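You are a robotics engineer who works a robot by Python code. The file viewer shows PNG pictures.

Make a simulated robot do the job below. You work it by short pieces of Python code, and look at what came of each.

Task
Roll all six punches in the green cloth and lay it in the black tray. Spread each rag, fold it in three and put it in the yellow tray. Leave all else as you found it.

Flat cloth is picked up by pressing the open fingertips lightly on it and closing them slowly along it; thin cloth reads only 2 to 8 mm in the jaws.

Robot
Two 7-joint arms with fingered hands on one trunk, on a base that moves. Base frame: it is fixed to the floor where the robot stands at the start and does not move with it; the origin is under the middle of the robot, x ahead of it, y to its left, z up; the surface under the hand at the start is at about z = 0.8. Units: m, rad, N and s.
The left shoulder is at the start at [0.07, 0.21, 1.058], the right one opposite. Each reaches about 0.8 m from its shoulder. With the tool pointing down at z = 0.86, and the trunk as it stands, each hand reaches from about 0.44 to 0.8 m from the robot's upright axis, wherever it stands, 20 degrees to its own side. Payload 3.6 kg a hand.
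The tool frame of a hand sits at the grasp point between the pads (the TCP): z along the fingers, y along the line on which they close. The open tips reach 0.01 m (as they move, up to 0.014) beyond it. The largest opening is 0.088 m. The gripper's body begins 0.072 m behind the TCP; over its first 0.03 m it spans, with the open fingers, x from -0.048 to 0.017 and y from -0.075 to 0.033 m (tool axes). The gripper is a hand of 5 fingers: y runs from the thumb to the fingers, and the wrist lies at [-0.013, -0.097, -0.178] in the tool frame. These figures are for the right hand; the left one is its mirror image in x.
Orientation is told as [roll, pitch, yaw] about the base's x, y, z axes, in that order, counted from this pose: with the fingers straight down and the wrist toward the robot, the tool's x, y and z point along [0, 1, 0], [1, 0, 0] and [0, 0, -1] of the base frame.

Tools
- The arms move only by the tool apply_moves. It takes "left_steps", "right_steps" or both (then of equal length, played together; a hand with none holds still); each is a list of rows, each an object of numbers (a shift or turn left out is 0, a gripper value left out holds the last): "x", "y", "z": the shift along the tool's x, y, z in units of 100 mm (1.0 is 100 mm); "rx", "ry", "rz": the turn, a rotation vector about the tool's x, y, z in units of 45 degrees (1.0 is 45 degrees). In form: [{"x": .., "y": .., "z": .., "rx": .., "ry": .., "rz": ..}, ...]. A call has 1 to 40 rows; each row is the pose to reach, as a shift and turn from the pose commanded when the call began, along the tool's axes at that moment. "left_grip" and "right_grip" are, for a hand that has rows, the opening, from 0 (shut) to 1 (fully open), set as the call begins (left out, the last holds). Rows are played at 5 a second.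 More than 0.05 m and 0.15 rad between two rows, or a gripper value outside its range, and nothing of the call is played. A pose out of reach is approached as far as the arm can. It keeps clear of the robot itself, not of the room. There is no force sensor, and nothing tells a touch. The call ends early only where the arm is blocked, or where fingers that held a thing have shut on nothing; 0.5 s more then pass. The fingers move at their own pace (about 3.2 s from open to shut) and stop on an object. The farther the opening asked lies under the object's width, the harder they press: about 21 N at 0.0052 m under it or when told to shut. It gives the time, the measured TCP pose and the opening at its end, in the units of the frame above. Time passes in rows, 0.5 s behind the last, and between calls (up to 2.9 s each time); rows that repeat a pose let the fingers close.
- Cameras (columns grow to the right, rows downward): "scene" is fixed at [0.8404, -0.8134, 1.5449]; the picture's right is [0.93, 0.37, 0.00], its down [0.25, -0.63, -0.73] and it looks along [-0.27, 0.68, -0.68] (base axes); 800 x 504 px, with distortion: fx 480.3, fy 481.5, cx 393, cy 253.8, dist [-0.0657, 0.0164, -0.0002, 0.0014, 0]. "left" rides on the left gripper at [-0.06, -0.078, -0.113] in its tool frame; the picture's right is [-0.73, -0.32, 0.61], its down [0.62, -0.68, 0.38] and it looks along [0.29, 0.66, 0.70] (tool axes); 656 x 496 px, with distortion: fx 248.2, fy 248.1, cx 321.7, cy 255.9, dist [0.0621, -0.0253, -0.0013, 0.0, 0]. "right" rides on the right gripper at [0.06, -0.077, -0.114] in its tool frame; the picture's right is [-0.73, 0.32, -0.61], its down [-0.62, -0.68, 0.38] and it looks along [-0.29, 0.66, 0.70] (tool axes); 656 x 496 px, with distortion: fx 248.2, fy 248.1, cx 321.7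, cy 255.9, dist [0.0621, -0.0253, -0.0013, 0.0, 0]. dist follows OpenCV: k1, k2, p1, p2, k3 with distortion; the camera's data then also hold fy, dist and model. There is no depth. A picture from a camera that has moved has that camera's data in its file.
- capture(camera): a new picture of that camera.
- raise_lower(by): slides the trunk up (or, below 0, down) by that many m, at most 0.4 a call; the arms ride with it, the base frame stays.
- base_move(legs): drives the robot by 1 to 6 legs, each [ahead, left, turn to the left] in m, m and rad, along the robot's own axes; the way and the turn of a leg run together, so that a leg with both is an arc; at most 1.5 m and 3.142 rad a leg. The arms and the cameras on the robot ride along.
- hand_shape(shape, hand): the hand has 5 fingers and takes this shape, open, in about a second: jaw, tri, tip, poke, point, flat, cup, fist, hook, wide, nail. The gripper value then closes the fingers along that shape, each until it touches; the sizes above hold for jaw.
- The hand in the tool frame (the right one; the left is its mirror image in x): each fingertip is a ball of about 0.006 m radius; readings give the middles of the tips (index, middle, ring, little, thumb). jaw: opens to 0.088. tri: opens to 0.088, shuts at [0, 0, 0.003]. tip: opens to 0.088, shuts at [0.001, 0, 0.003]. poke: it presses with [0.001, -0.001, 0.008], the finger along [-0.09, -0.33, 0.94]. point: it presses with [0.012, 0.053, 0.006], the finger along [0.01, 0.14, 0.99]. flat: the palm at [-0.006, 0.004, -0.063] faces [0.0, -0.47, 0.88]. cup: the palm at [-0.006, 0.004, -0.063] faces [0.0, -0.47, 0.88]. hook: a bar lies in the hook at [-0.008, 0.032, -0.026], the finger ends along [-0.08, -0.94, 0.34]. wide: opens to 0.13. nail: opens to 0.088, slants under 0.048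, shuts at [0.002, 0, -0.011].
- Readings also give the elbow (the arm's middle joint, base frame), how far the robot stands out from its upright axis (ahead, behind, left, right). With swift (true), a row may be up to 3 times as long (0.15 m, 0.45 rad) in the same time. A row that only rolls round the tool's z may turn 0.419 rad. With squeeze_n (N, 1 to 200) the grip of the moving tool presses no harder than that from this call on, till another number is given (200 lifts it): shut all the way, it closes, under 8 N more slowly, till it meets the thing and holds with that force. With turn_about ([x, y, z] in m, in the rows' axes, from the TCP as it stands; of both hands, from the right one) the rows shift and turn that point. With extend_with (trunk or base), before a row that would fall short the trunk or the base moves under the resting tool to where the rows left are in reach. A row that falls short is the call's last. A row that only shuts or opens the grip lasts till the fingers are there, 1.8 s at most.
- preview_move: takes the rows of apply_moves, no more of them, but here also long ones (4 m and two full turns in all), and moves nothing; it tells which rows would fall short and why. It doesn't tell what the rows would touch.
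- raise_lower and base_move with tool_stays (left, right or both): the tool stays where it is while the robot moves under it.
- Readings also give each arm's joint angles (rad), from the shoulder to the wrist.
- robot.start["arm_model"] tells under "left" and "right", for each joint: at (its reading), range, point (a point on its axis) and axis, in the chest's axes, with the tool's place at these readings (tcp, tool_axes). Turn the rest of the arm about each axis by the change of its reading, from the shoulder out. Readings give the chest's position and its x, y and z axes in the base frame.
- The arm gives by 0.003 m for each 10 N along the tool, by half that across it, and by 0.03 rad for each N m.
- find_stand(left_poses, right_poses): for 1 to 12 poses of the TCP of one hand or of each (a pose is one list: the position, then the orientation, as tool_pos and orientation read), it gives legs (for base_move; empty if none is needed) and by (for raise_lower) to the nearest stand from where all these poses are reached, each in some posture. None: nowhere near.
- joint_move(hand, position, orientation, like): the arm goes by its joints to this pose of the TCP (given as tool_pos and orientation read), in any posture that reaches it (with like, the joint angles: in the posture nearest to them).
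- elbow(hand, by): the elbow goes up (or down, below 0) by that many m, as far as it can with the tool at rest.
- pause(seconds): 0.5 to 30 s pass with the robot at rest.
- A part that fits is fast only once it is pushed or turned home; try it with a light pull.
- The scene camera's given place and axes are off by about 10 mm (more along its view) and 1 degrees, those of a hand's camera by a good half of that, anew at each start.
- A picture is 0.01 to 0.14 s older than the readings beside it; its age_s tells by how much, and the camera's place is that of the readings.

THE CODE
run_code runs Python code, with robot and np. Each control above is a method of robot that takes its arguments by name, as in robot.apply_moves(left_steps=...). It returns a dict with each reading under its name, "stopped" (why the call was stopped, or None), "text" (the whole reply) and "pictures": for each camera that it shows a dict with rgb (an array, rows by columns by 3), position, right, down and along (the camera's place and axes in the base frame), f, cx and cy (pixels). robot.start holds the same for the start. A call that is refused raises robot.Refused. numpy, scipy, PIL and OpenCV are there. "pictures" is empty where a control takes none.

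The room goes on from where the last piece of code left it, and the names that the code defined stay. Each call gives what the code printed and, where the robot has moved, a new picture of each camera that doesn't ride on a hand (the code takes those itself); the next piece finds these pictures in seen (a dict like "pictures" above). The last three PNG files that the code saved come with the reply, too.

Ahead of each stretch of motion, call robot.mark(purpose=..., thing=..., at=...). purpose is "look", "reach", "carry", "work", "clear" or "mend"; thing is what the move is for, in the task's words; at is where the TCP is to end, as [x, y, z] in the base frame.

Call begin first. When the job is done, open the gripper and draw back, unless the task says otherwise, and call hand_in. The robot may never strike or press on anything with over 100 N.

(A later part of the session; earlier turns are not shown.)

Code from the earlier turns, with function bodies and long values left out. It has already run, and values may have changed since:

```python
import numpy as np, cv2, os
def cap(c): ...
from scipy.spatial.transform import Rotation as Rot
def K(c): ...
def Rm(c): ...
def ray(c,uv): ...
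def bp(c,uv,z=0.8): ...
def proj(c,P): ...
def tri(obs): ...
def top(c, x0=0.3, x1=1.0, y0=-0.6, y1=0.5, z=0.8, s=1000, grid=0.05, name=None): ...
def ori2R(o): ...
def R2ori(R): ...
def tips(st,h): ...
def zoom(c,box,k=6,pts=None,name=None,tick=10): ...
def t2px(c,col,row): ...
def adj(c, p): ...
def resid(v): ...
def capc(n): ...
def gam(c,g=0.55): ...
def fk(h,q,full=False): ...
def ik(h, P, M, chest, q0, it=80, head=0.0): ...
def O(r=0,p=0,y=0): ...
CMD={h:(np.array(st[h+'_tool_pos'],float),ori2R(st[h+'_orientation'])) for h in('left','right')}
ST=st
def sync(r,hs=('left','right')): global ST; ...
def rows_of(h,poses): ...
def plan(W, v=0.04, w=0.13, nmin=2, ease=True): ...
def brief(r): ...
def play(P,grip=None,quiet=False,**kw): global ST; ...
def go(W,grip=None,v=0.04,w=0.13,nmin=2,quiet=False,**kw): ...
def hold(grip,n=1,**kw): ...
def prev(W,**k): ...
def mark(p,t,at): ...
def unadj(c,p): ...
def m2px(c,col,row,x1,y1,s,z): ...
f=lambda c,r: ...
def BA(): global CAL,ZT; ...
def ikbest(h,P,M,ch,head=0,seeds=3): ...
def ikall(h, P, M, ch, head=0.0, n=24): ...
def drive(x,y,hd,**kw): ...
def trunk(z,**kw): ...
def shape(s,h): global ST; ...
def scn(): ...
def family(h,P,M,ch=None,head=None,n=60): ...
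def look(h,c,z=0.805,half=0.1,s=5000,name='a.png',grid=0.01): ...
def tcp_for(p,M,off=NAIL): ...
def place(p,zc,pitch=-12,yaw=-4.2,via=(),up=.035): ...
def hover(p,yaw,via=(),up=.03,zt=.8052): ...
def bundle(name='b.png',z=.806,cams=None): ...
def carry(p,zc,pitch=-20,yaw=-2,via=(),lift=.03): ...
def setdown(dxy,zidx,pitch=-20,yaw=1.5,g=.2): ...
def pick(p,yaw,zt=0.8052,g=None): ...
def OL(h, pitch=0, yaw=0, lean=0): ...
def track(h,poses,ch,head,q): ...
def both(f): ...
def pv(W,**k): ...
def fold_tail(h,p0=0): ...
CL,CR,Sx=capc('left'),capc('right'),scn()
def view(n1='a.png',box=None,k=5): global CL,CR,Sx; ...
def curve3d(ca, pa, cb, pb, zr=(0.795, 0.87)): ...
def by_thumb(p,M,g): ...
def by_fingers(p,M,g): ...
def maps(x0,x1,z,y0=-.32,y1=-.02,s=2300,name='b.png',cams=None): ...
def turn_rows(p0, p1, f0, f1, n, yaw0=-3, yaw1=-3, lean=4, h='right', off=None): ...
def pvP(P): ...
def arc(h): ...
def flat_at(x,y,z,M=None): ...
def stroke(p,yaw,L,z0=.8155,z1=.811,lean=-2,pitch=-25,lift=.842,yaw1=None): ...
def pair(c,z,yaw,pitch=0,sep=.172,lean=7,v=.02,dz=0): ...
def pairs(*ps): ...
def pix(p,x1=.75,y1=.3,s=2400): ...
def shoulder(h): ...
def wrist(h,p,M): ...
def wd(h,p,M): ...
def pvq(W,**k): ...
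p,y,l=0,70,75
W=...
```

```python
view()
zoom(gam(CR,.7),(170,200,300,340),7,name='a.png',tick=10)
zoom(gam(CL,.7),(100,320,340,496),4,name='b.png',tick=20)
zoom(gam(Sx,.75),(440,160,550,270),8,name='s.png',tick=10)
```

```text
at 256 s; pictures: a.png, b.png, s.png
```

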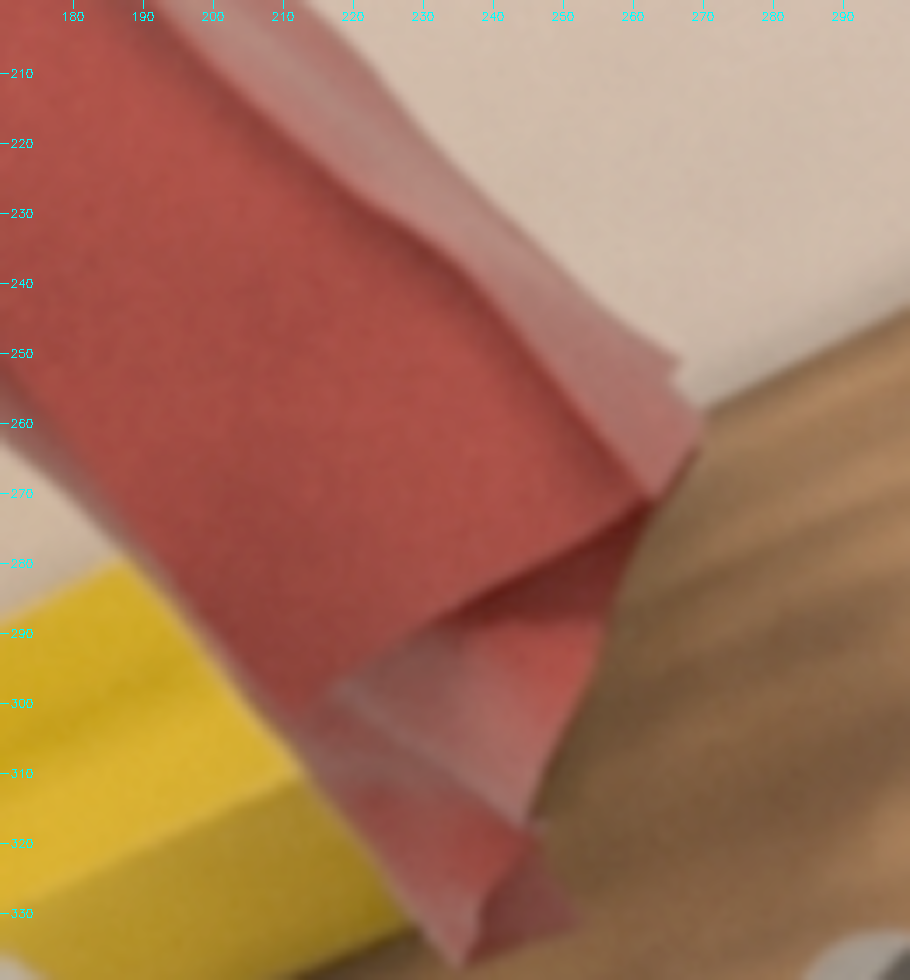

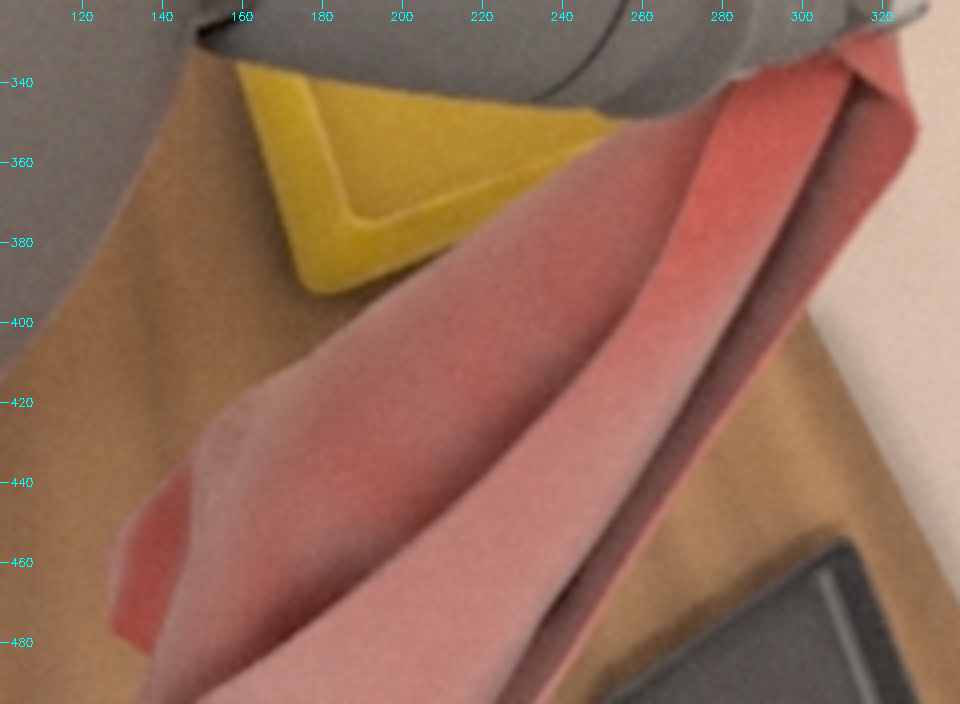

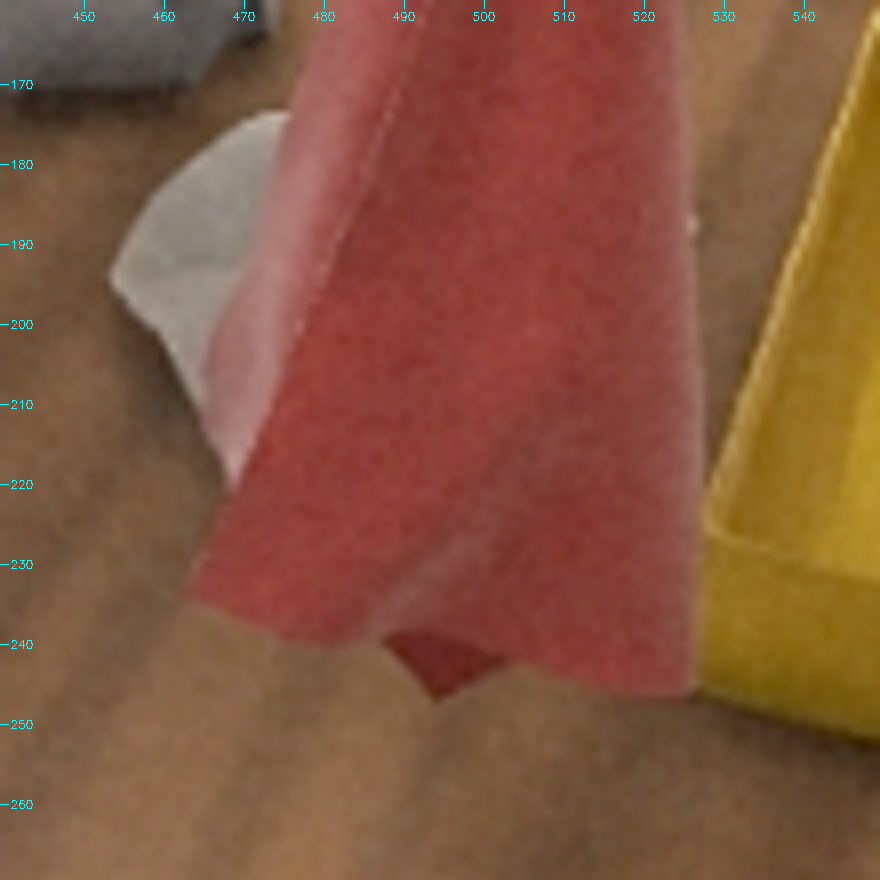

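```python
for n,a,b in [('B',(463,234),(263,271)),('e1',(482,240),(270,261)),('e2',(526,246),(267,251)),('Dlobe',(465,207),(212,302)),('A',(494,247),(235,337)),('A2',(494,247),(252,331))]:
    print(n,tri([(Sx,a),(CR,b)]))
print(curve3d(CR,[(200,210),(220,227),(235,237),(250,255),(262,270)],Sx,[(494,160),(480,195),(469,220),(463,234)],(.85,1.15)))
print(CR['position'],tips(ST,'right'))
```

```text
B (array([ 0.7307, -0.1011,  0.9408]), [array([ 0.1, -0.2]), array([0.5, 0.1])])
e1 (array([ 0.7684, -0.0946,  0.9303]), [array([-0.1,  0.3]), array([-0.5, -0.2])])
e2 (array([ 0.8531, -0.0576,  0.909 ]), [array([-0.2,  0.9]), array([-1.2, -0.4])])
Dlobe (array([ 0.7167, -0.0359,  0.9482]), [array([-0.3,  3.1]), array([-6.5, -1.1])])
A (array([0.7846, 0.0346, 0.8253]), [array([ 1.1, -5.4]), array([8.4, 1.1])])
A2 (array([0.7862, 0.0139, 0.8285]), [array([ 0.2, -0.6]), array([1. , 0.2])])
[[ 0.751  -0.0825  1.0206  1.6942]
 [ 0.7414 -0.0917  0.9995  0.9408]
 [ 0.7392 -0.0979  0.9844  0.4721]
 [ 0.7341 -0.0999  0.9624  0.5953]
 [ 0.7317 -0.1001  0.9423  0.2817]]
[ 0.518  -0.2235  1.0481] [[ 0.6532 -0.1774  0.9582]
 [ 0.6525 -0.1809  0.9455]
 [ 0.6488 -0.1877  0.9326]
 [ 0.6456 -0.2012  0.9226]
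 [ 0.6048 -0.1572  0.953 ]]
at 256 s; pictures: none, as the robot has not moved
```

```python
print(curve3d(CR,[(212,302),(220,296),(230,290),(240,284),(250,278),(260,272)],Sx,[(465,205),(466,212),(469,220),(473,231),(477,240)],(.88,1.05)))
view()
zoom(gam(CR,.7),(170,200,300,340),7,name='a.png',tick=10)
zoom(gam(Sx,.75),(440,160,550,270),8,name='s.png',tick=10)
```

```text
[[ 0.7218 -0.0356  0.9408  0.1775]
 [ 0.7257 -0.045   0.9408  0.232 ]
 [ 0.7319 -0.0544  0.9386  0.1423]
 [ 0.7381 -0.0643  0.9363  0.1156]
 [ 0.7445 -0.0747  0.934   0.0759]
 [ 0.7519 -0.0848  0.9312  0.1987]]
at 257 s; pictures: a.png, s.png
```

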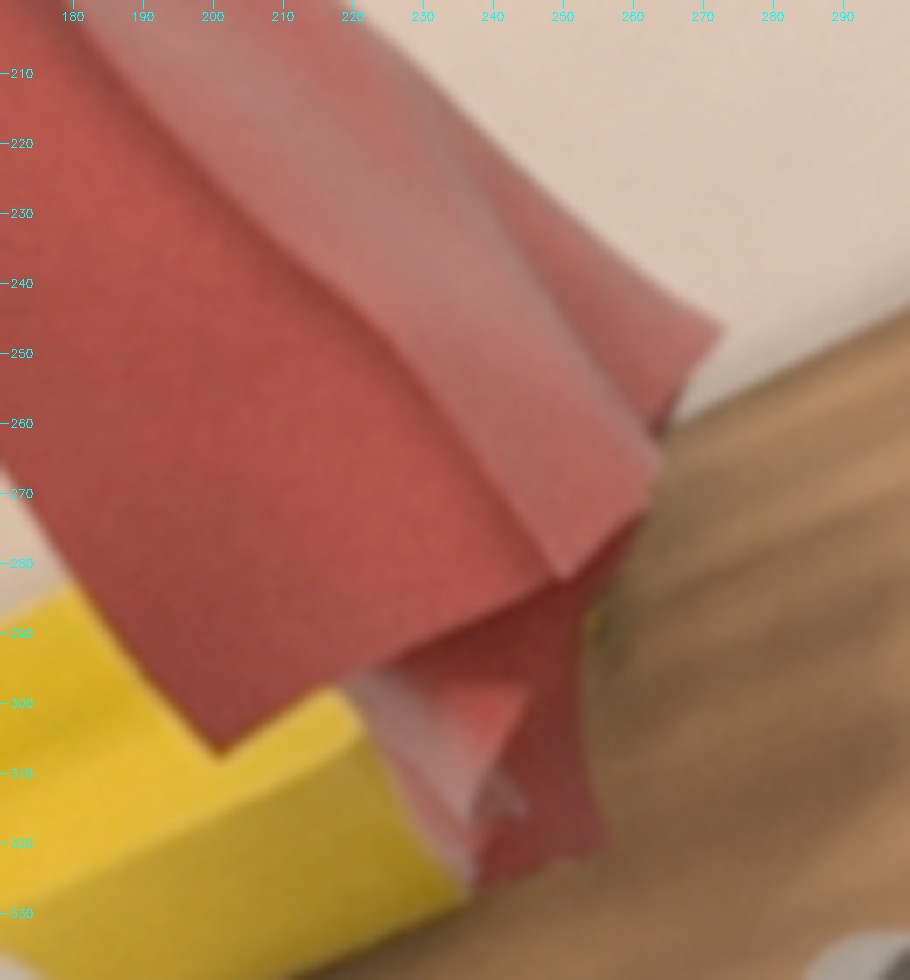

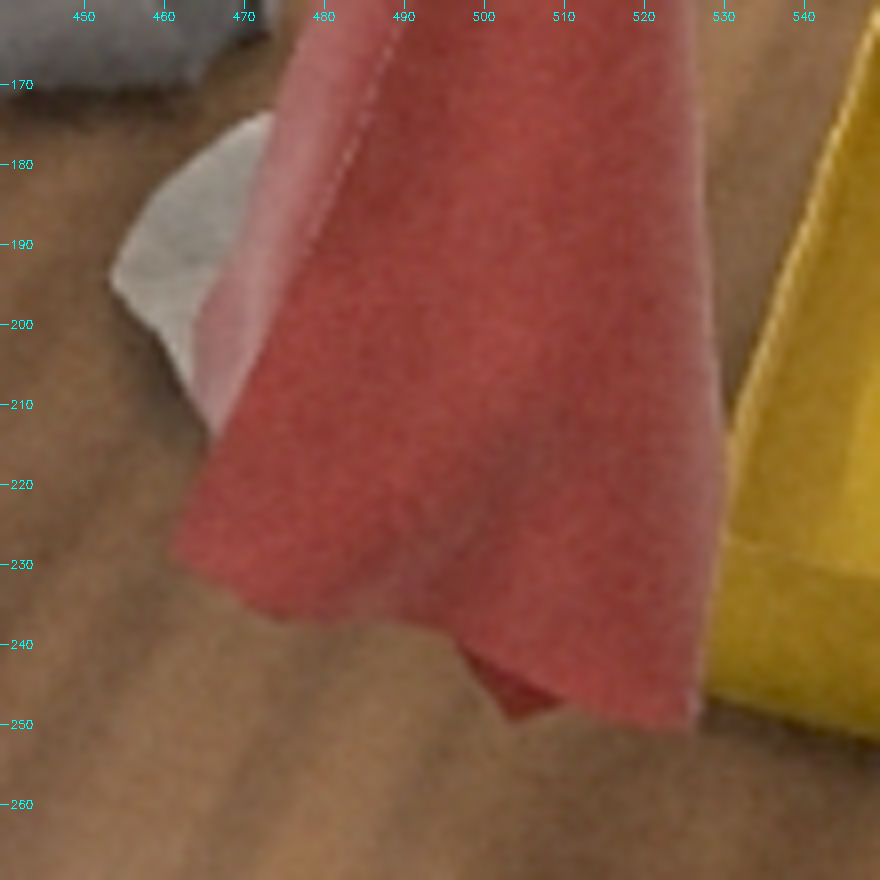

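```python
MR=OL('right',0,-60,75)
pB=np.array([.741,-.091,.956])
pre=pB-MR[:,2]*.045
print(pre,pvq({'right':[(pre,MR,.04),(pB-MR[:,2]*.003,MR,.02)]}))
W={'right':[(pre,MR,.035)]}
if pv(W):
    mark('reach','red rag',list(pB))
    go(W,grip={'right':.42})
    view()
    zoom(gam(CR,.7),(200,190,380,370),5,name='b.png',tick=10)
    zoom(gam(Sx,.75),(420,160,550,290),7,name='s.png',tick=10)
```

```text
[ 0.7034 -0.1127  0.9676] (True, 11, 'every row is in reach')
6 ['every row is in reach']
t=258.8 stopped=None
 l [ 0.7691 -0.0291  1.2006] ori[-74.9   0.   69.9] w=0.0000 el[0.42 0.07 1.02] q[ 0.11 -0.12 -0.66  2.33 -1.03 -1.42  1.96]
 r [ 0.7023 -0.1124  0.967 ] ori[ 75.   -0.2 -59.9] w=0.0374 el[ 0.28 -0.31  1.02] q[-0.25  0.13 -0.78  1.88  1.78  0.89 -0.38] 
 chest [0.2844, -0.0809, 1.3203] base [0.2827, -0.0824, -0.058]
at 259 s; pictures: scene, a.png, b.png, s.png
```

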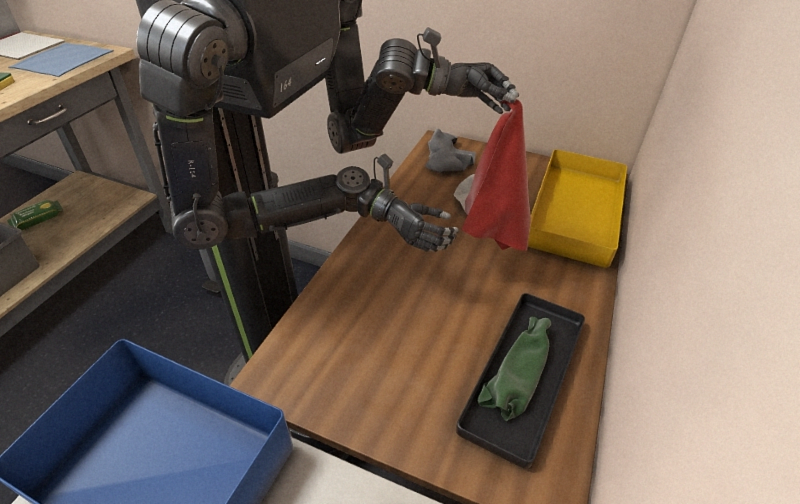

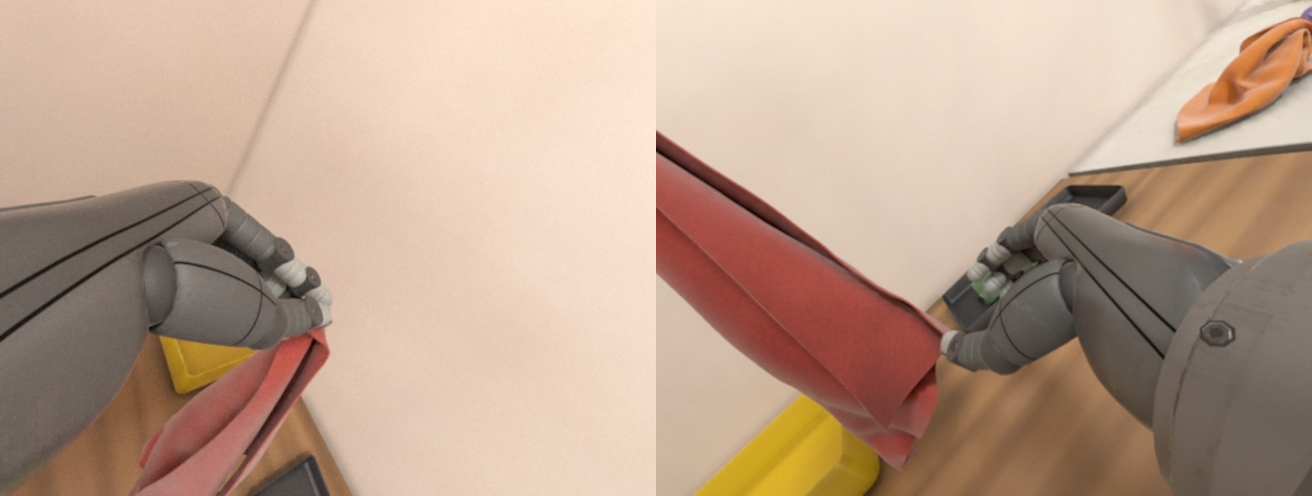

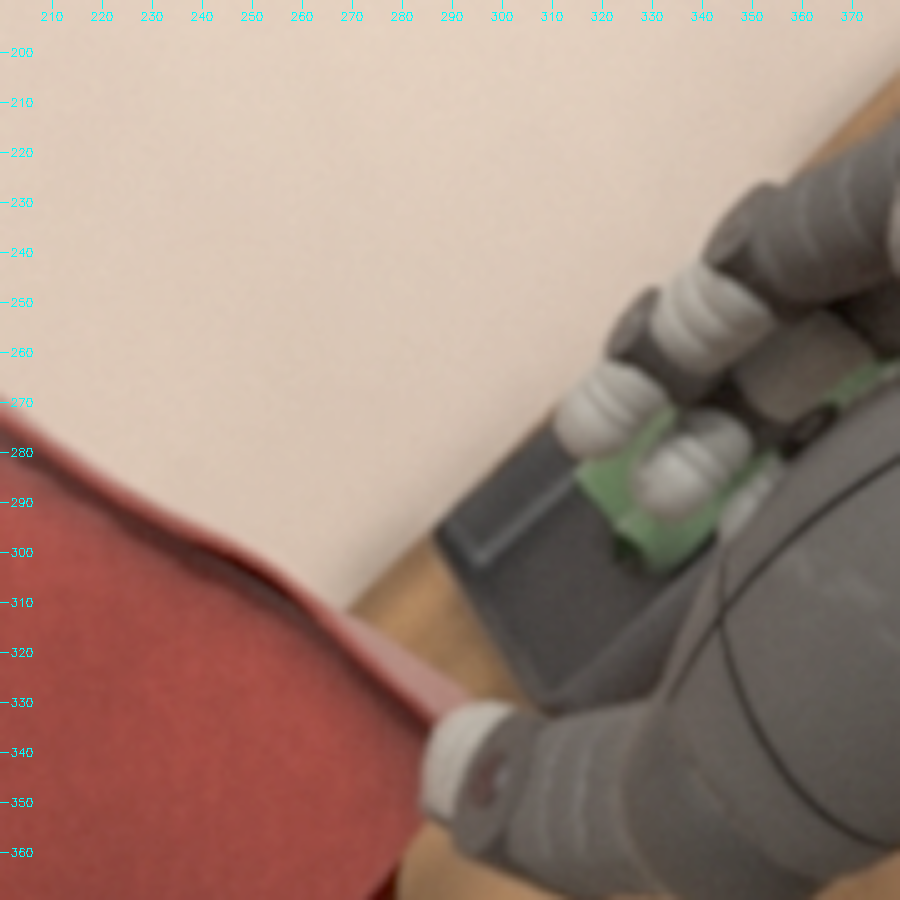

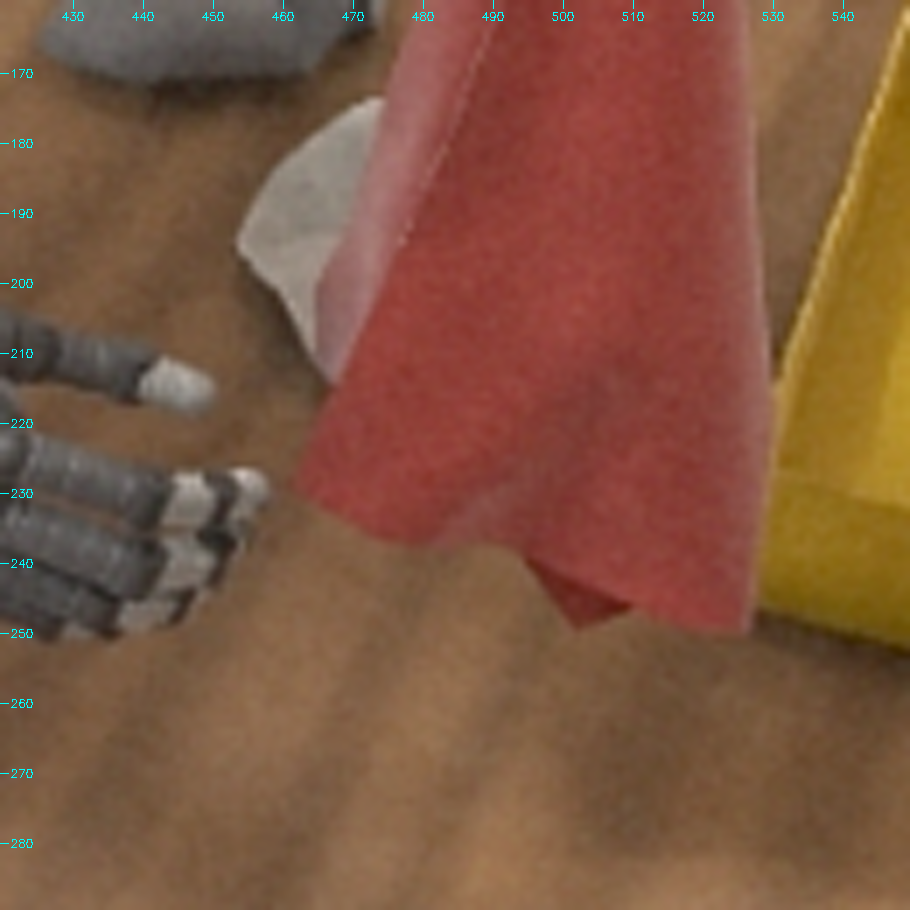

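```python
go({'right':[(pB-MR[:,2]*.002,MR,.02)]},quiet=True)
hold({'right':0},2,squeeze_n=12)
mark('work','red rag',[.71,-.15,.97])
go({'right':[([.725,-.135,.962],OL('right',0,-50,72),.025)]})
view()
zoom(gam(CR,.7),(200,190,380,370),5,name='b.png',tick=10)
zoom(gam(Sx,.75),(420,160,550,290),7,name='s.png',tick=10)
```

```text
t=262.5 stopped=None
 l [ 0.7692 -0.0288  1.2006] ori[-74.9   0.   70. ] w=0.0000 el[0.42 0.07 1.02] q[ 0.11 -0.12 -0.66  2.33 -1.03 -1.42  1.96]
 r [ 0.7383 -0.0912  0.9562] ori[ 75.   -0.2 -59.8] w=0.0000 el[ 0.32 -0.29  1.01] q[-0.15  0.05 -0.77  1.73  1.79  0.87 -0.37] 
 chest [0.2847, -0.0807, 1.3203] base [0.2827, -0.0824, -0.058]
t=263.7 stopped=None
 l [ 0.7695 -0.0293  1.2004] ori[-74.9   0.   69.9] w=0.0000 el[0.42 0.07 1.02] q[ 0.11 -0.12 -0.66  2.33 -1.03 -1.42  1.96]
 r [ 0.7243 -0.1352  0.9617] ori[ 72.    0.1 -50.2] w=0.0000 el[ 0.31 -0.37  1.02] q[-0.16  0.3  -0.75  1.94  2.09  0.77 -0.52] 
 chest [0.2848, -0.0812, 1.3202] base [0.2827, -0.0824, -0.058]
at 264 s; pictures: scene, a.png, b.png, s.png
```

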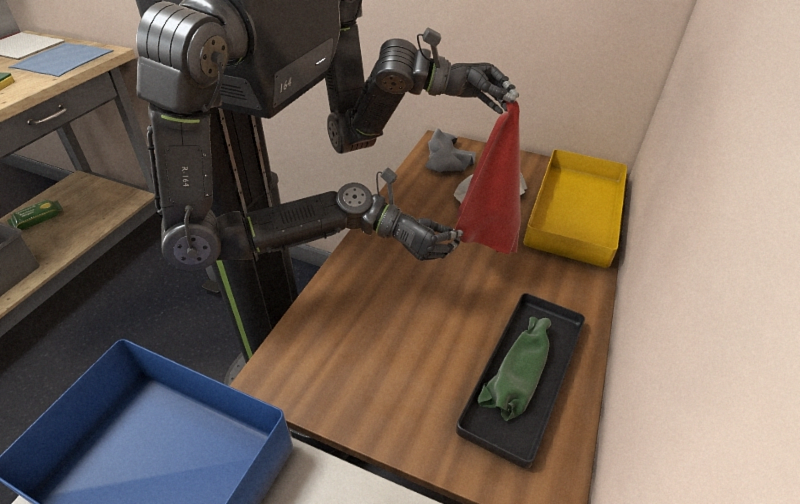

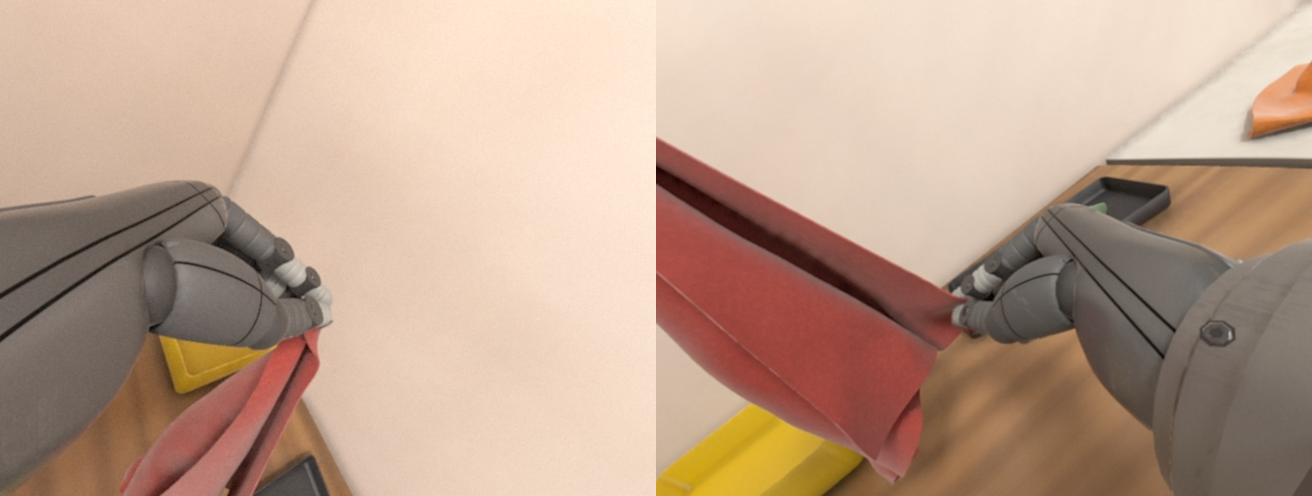

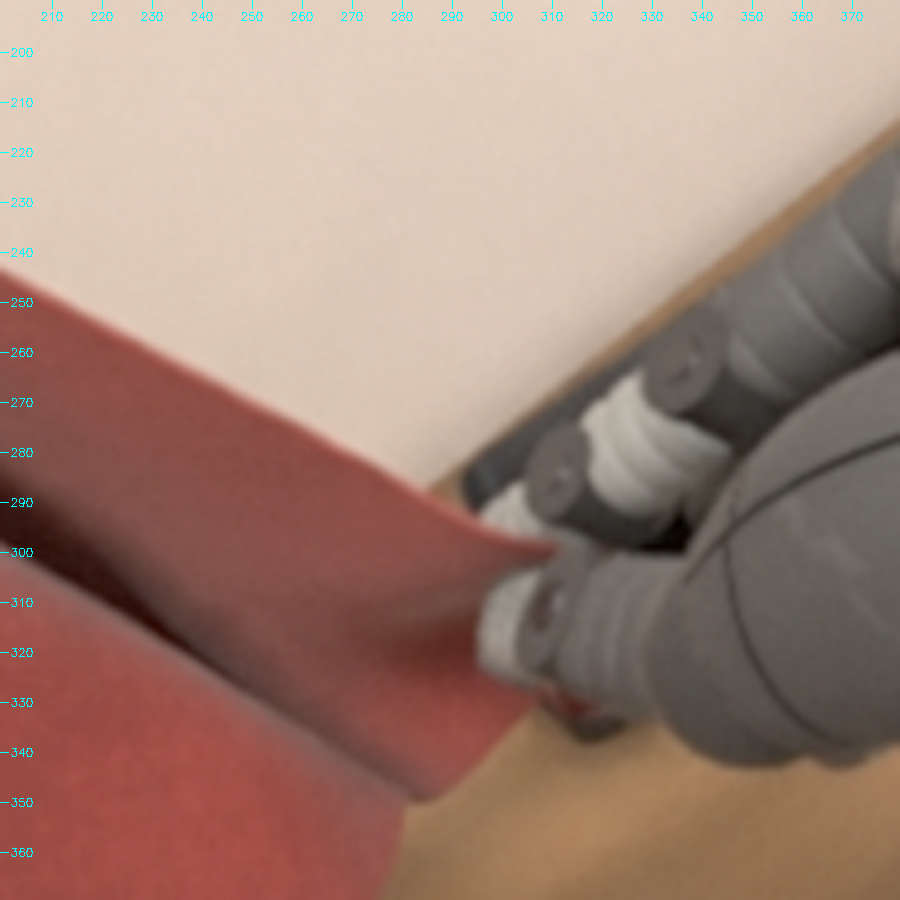

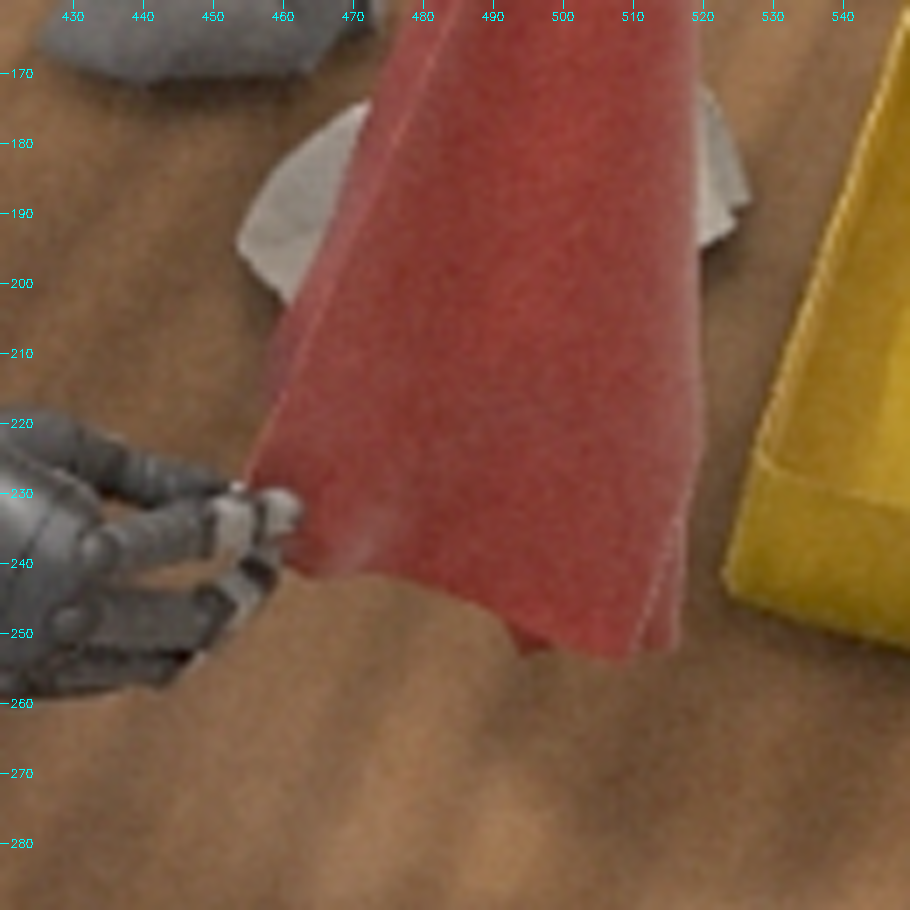

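```python
from scipy.spatial.transform import Slerp
def slerpM(A,B,t): return Slerp([0,1],Rot.from_matrix([A,B]))(t).as_matrix()
def swing(mid1,dir1,sep1,ML,MR_,n=4,bump=(0,0,0),v=.035):
    pl,Ml=CMD['left'];pr,Mr=CMD['right'];mid0=(pl+pr)/2;d0=pl-pr;s0=np.linalg.norm(d0);d0=d0/s0
    d1=np.array(dir1,float)/np.linalg.norm(dir1);ang=np.arccos(np.clip(d0@d1,-1,1))
    W={'left':[],'right':[]}
    for t in np.linspace(0,1,n+1)[1:]:
        d=(np.sin((1-t)*ang)*d0+np.sin(t*ang)*d1)/np.sin(ang) if ang>1e-3 else d1
        m=mid0+(np.array(mid1)-mid0)*t+np.array(bump)*np.sin(np.pi*t);s=s0+(sep1-s0)*min(1,t*2)
        W['left'].append((m+d*s/2,slerpM(Ml,ML,t),v));W['right'].append((m-d*s/2,slerpM(Mr,MR_,t),v))
    return W
W=swing([.775,-.10,1.115],[.047,1,0],.256,OL('left',-20,8,25),OL('right',-20,-3,25),bump=(.015,0,.025))
print([round(float(wd(h,w[0],w[1])),3) for h in W for w in W[h]])
if pv(W):
    mark('work','red rag',[.775,-.10,1.115])
    go(W)
    view(box=(380,60,640,380),k=3)
```

```text
[0.266, 0.26, 0.266, 0.28, 0.341, 0.311, 0.298, 0.295]
11 ['right hand would fall short: row 8, 9, 10, 11 (row 8: joint 3, 5 at its end (1 is at the shoulder); short by 0.009 m and 0.07 rad; another posture of the arm reaches the last pose; with extend_with the robot looks for a place from which the rows are in reach)']
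at 267 s; pictures: scene
```

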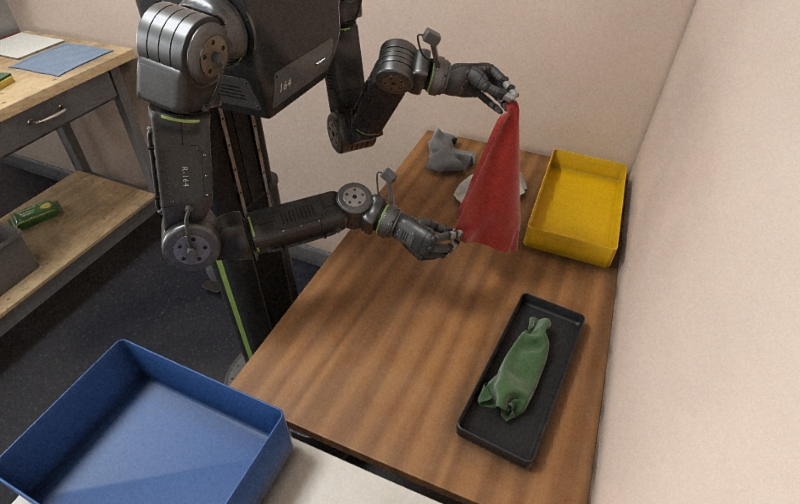

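```python
def setori(W,h,L):
    W[h]=[(w[0],OL(h,*o))+tuple(w[2:]) for w,o in zip(W[h],L)];return W
cands=[[(0,-20,70),(-3,5,62),(-8,10,45),(-12,0,25)],
       [(3,-20,65),(3,5,55),(0,10,40),(-10,0,22)],
       [(5,-15,65),(8,10,55),(0,15,38),(-8,3,20)]]
for L in cands:
    W=swing([.775,-.10,1.115],[.047,1,0],.256,OL('left',-20,8,25),OL('right',-20,-3,25),bump=(.015,0,.025))
    setori(W,'right',L);print(pvq(W))
```

```text
(True, 15, 'every row is in reach')
(False, 15, 'right hand would fall short: row 12, 13, 14, 15 (row 12: joint 3, 5 at its end (1 is at the shoulder); short by 0.007 m and 0.052 rad; another posture of the arm reaches ')
(False, 17, 'right hand would fall short: row 14 (row 14: joint 3 at its end (1 is at the shoulder); short by 0.007 m and 0.07 rad; another posture of the arm reaches the last pose; w')
at 269 s; pictures: scene
```

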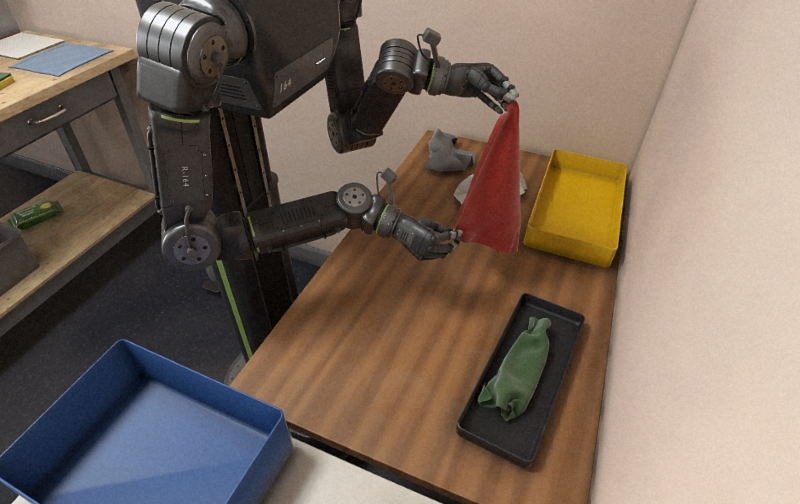

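```python
def pr2(c,z,pl,pr_,sep=.256,yaw=-2.7,v=.035):
    a=np.array([-np.sin(np.radians(yaw)),np.cos(np.radians(yaw)),0]);c=np.array([c[0],c[1],z])
    return {'left':(c+a*sep/2,OL('left',*pl),v),'right':(c-a*sep/2,OL('right',*pr_),v)}
def cat(W,*ps):
    return {h:list(W.get(h,[]))+[p[h] for p in ps] for h in('left','right')}
cands=[[(0,-20,70),(-3,5,62),(-8,10,45),(-12,0,25)],
       [(-12,-20,74),(-15,8,66),(-15,12,45),(-18,0,25)]]
for L in cands:
    W=swing([.775,-.10,1.115],[.047,1,0],.256,OL('left',-20,8,25),OL('right',-20,-3,25),bump=(.015,0,.025))
    setori(W,'right',L)
    W2=cat(W,pr2((.65,-.095),.96,(-20,5,18),(-20,-3,18)),pr2((.50,-.09),.83,(-25,0,12),(-25,-3,12)),pr2((.6,-.09),.9,(5,0,12),(5,-3,12)),pr2((.69,-.09),.82,(40,0,10),(40,-3,10)))
    print(pvq(W),pvq(W2))
```

```text
(True, 15, 'every row is in reach') (True, 40, 'every row is in reach')
(True, 18, 'every row is in reach') (True, 42, 'every row is in reach')
at 269 s; pictures: scene
```

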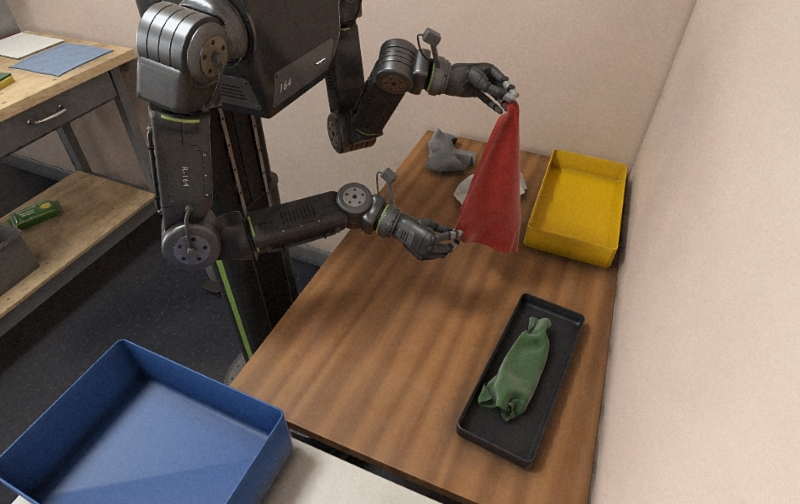

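```python
W=swing([.775,-.10,1.115],[.047,1,0],.256,OL('left',-20,8,25),OL('right',-20,-3,25),bump=(.015,0,.025))
setori(W,'right',cands[1])
mark('work','red rag',[.775,-.10,1.115])
go(W)
view(box=(380,60,640,380),k=3)
```

```text
t=272.9 stopped=None
 l [0.7803 0.028  1.1155] ori[-25.2 -19.9   8.4] w=0.0000 el[0.46 0.26 1.06] q[ 0.21  0.52 -0.35  2.38  0.19 -1.32  0.96]
 r [ 0.7679 -0.2272  1.1148] ori[ 25.  -18.2   0.2] w=0.0000 el[ 0.46 -0.56  1.21] q[ 0.82  1.06 -1.06  2.3   0.44 -0.9   1.39] 
 chest [0.2858, -0.0812, 1.3205] base [0.2827, -0.0824, -0.058]
at 273 s; pictures: scene, a.png, s.png
```

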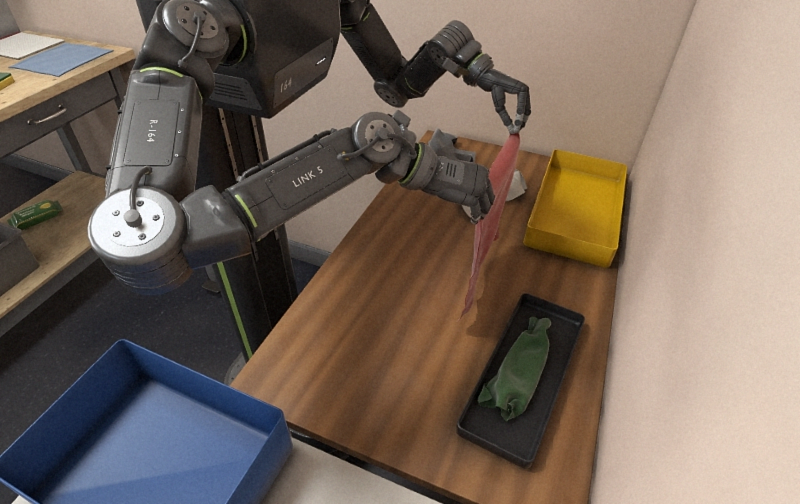

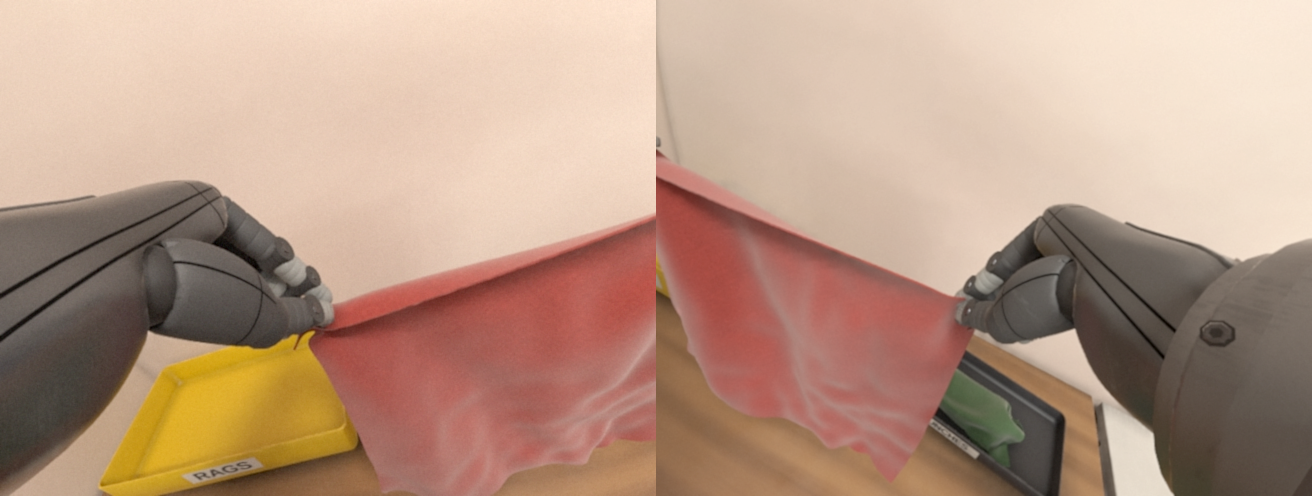

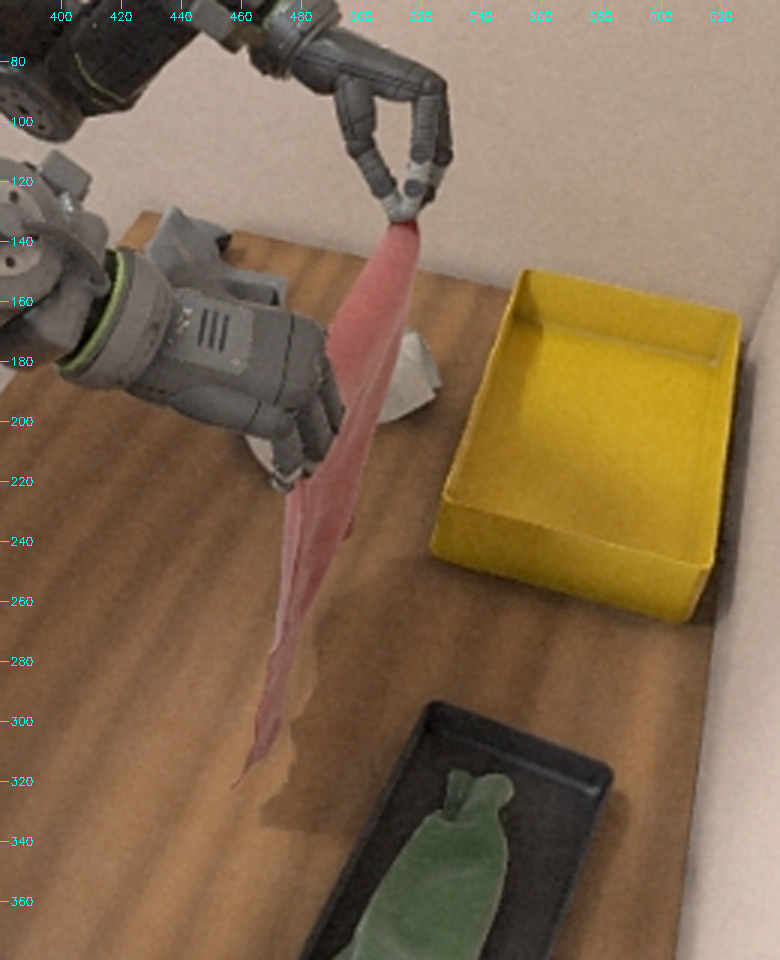

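```python
W=cat({},pr2((.785,-.10),1.09,(-20,6,24),(-18,-1,24),v=.02),pr2((.765,-.10),1.06,(-20,6,22),(-19,-1,22),v=.025),pr2((.65,-.095),.955,(-22,4,18),(-22,-3,18)),pr2((.55,-.09),.862,(-25,2,14),(-25,-3,14)),pr2((.492,-.087),.818,(-28,0,12),(-28,-3,12),v=.025))
if pv(W):
    mark('work','red rag',[.492,-.087,.818])
    go(W)
    view(box=(280,160,540,380),k=4)
    maps(.44,.84,.802,y0=-.3,y1=.12,s=1500)
```

```text
16 ['every row is in reach']
t=279.0 stopped=None
 l [0.4963 0.0408 0.8187] ori[-12.4 -28.3   0.1] w=0.0000 el[0.21 0.29 1.11] q[-0.73  0.58 -0.71  1.88 -1.72 -0.74  2.2 ]
 r [ 0.484  -0.214   0.8177] ori[ 12.1 -28.1  -2.9] w=0.0000 el[ 0.28 -0.49  1.09] q[-0.22  0.8  -1.38  1.88 -1.41 -1.14  2.17] 
 chest [0.2826, -0.0806, 1.3211] base [0.2827, -0.0824, -0.058]
at 279 s; pictures: scene, a.png, s.png, b.png
```

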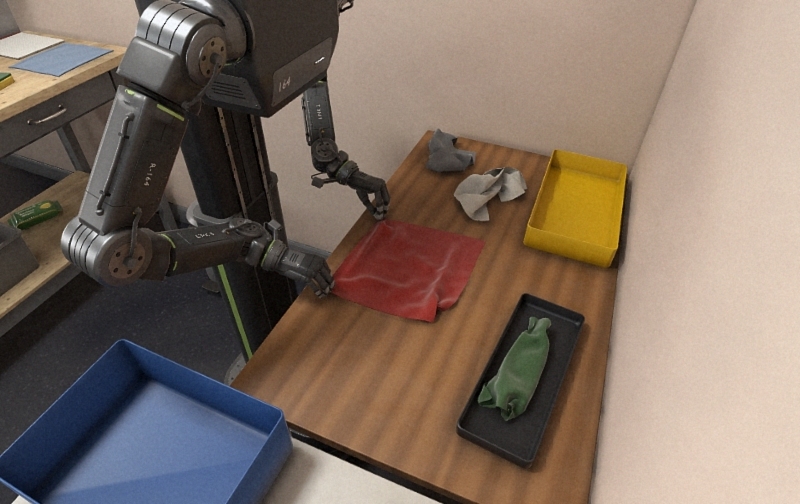

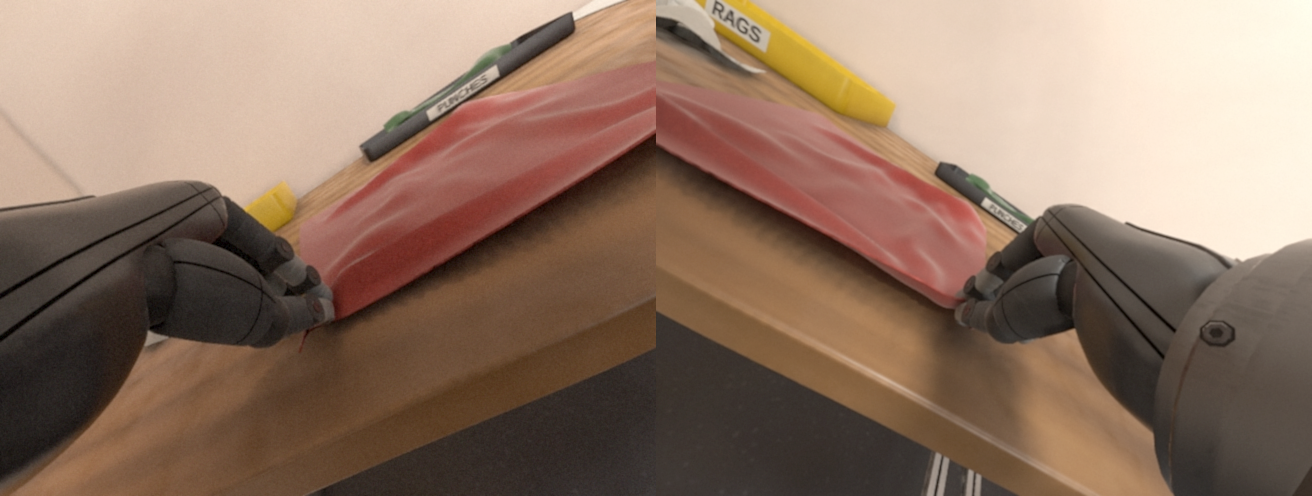

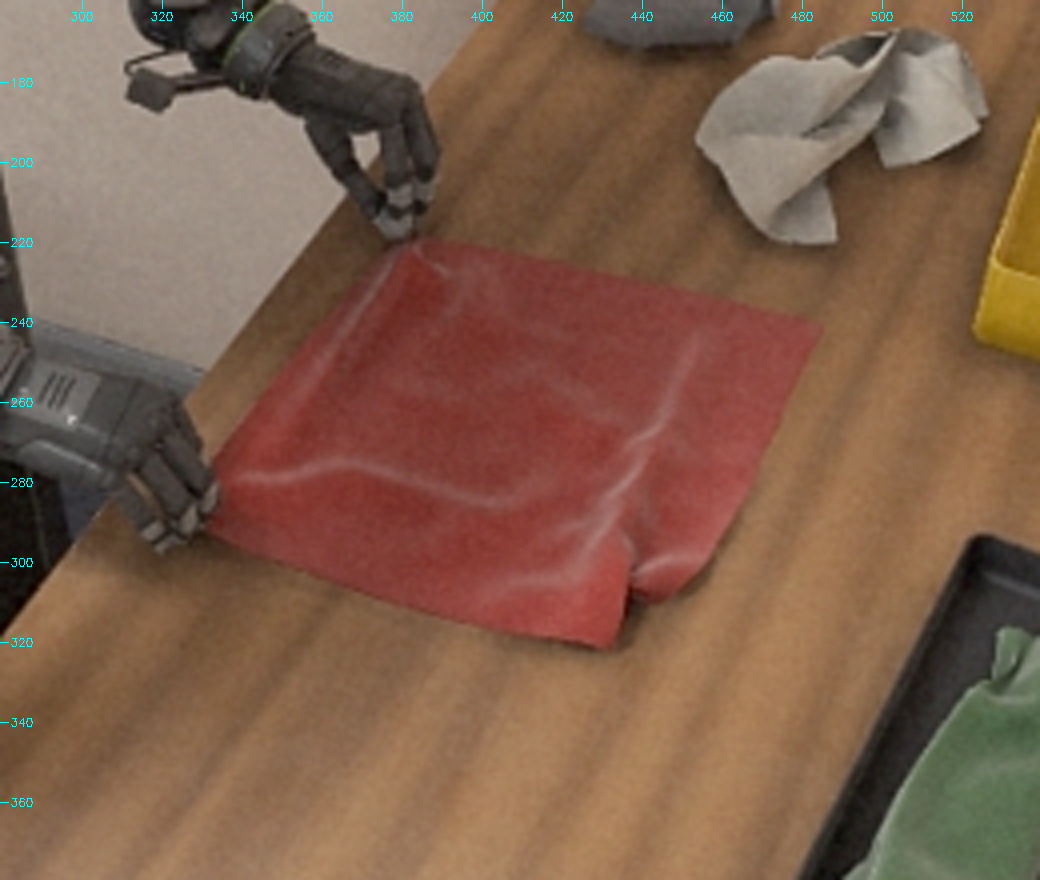

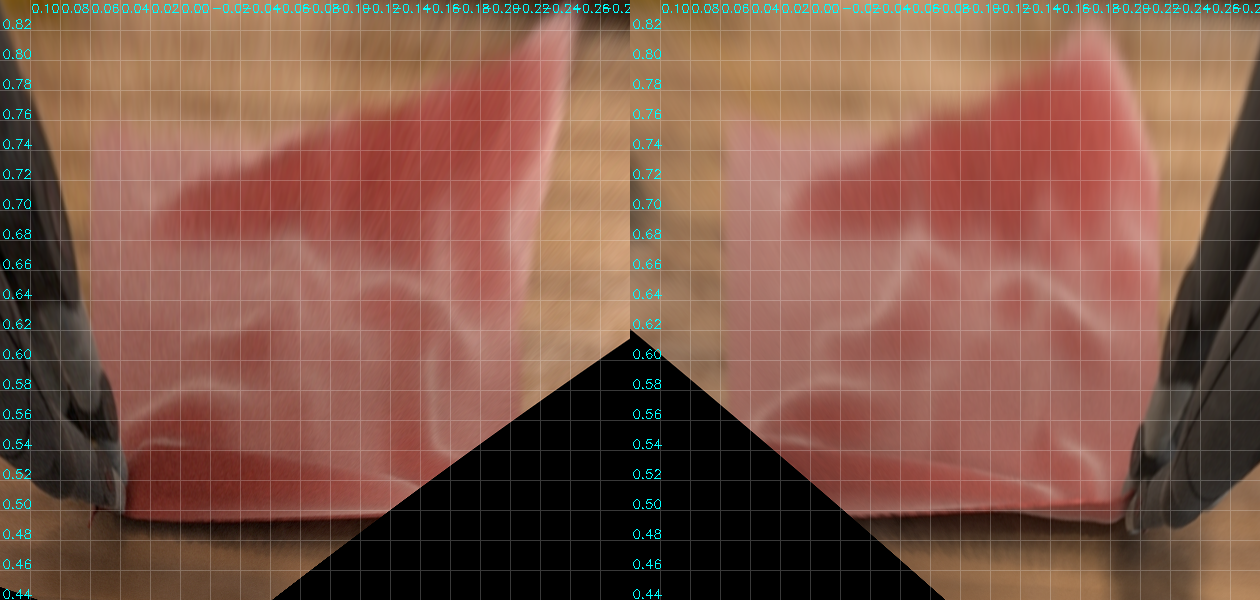

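```python
W=cat({},pr2((.57,-.09),.885,(-25,2,14),(-25,-3,14)),pr2((.68,-.095),.99,(-22,4,18),(-22,-3,18)),pr2((.77,-.10),1.085,(-20,6,22),(-19,-1,22),v=.025),pr2((.795,-.10),1.105,(-20,6,22),(-19,-1,22),v=.012))
if pv(W):
    mark('mend','red rag',[.795,-.10,1.105])
    go(W)
    view(box=(380,160,600,380),k=4)
```

```text
17 ['every row is in reach']
t=282.9 stopped=None
 l [0.8005 0.0288 1.1049] ori[-21.9 -20.2   5.7] w=0.0000 el[0.48 0.3  1.09] q[ 0.34  0.66 -0.5   2.3   0.22 -1.25  1.07]
 r [ 0.7883 -0.227   1.1046] ori[ 21.8 -19.3  -1.1] w=0.0000 el[ 0.48 -0.54  1.19] q[ 0.78  0.97 -1.01  2.24  0.38 -0.97  1.34] 
 chest [0.2859, -0.0809, 1.3207] base [0.2827, -0.0824, -0.058]
at 283 s; pictures: scene, a.png, s.png
```

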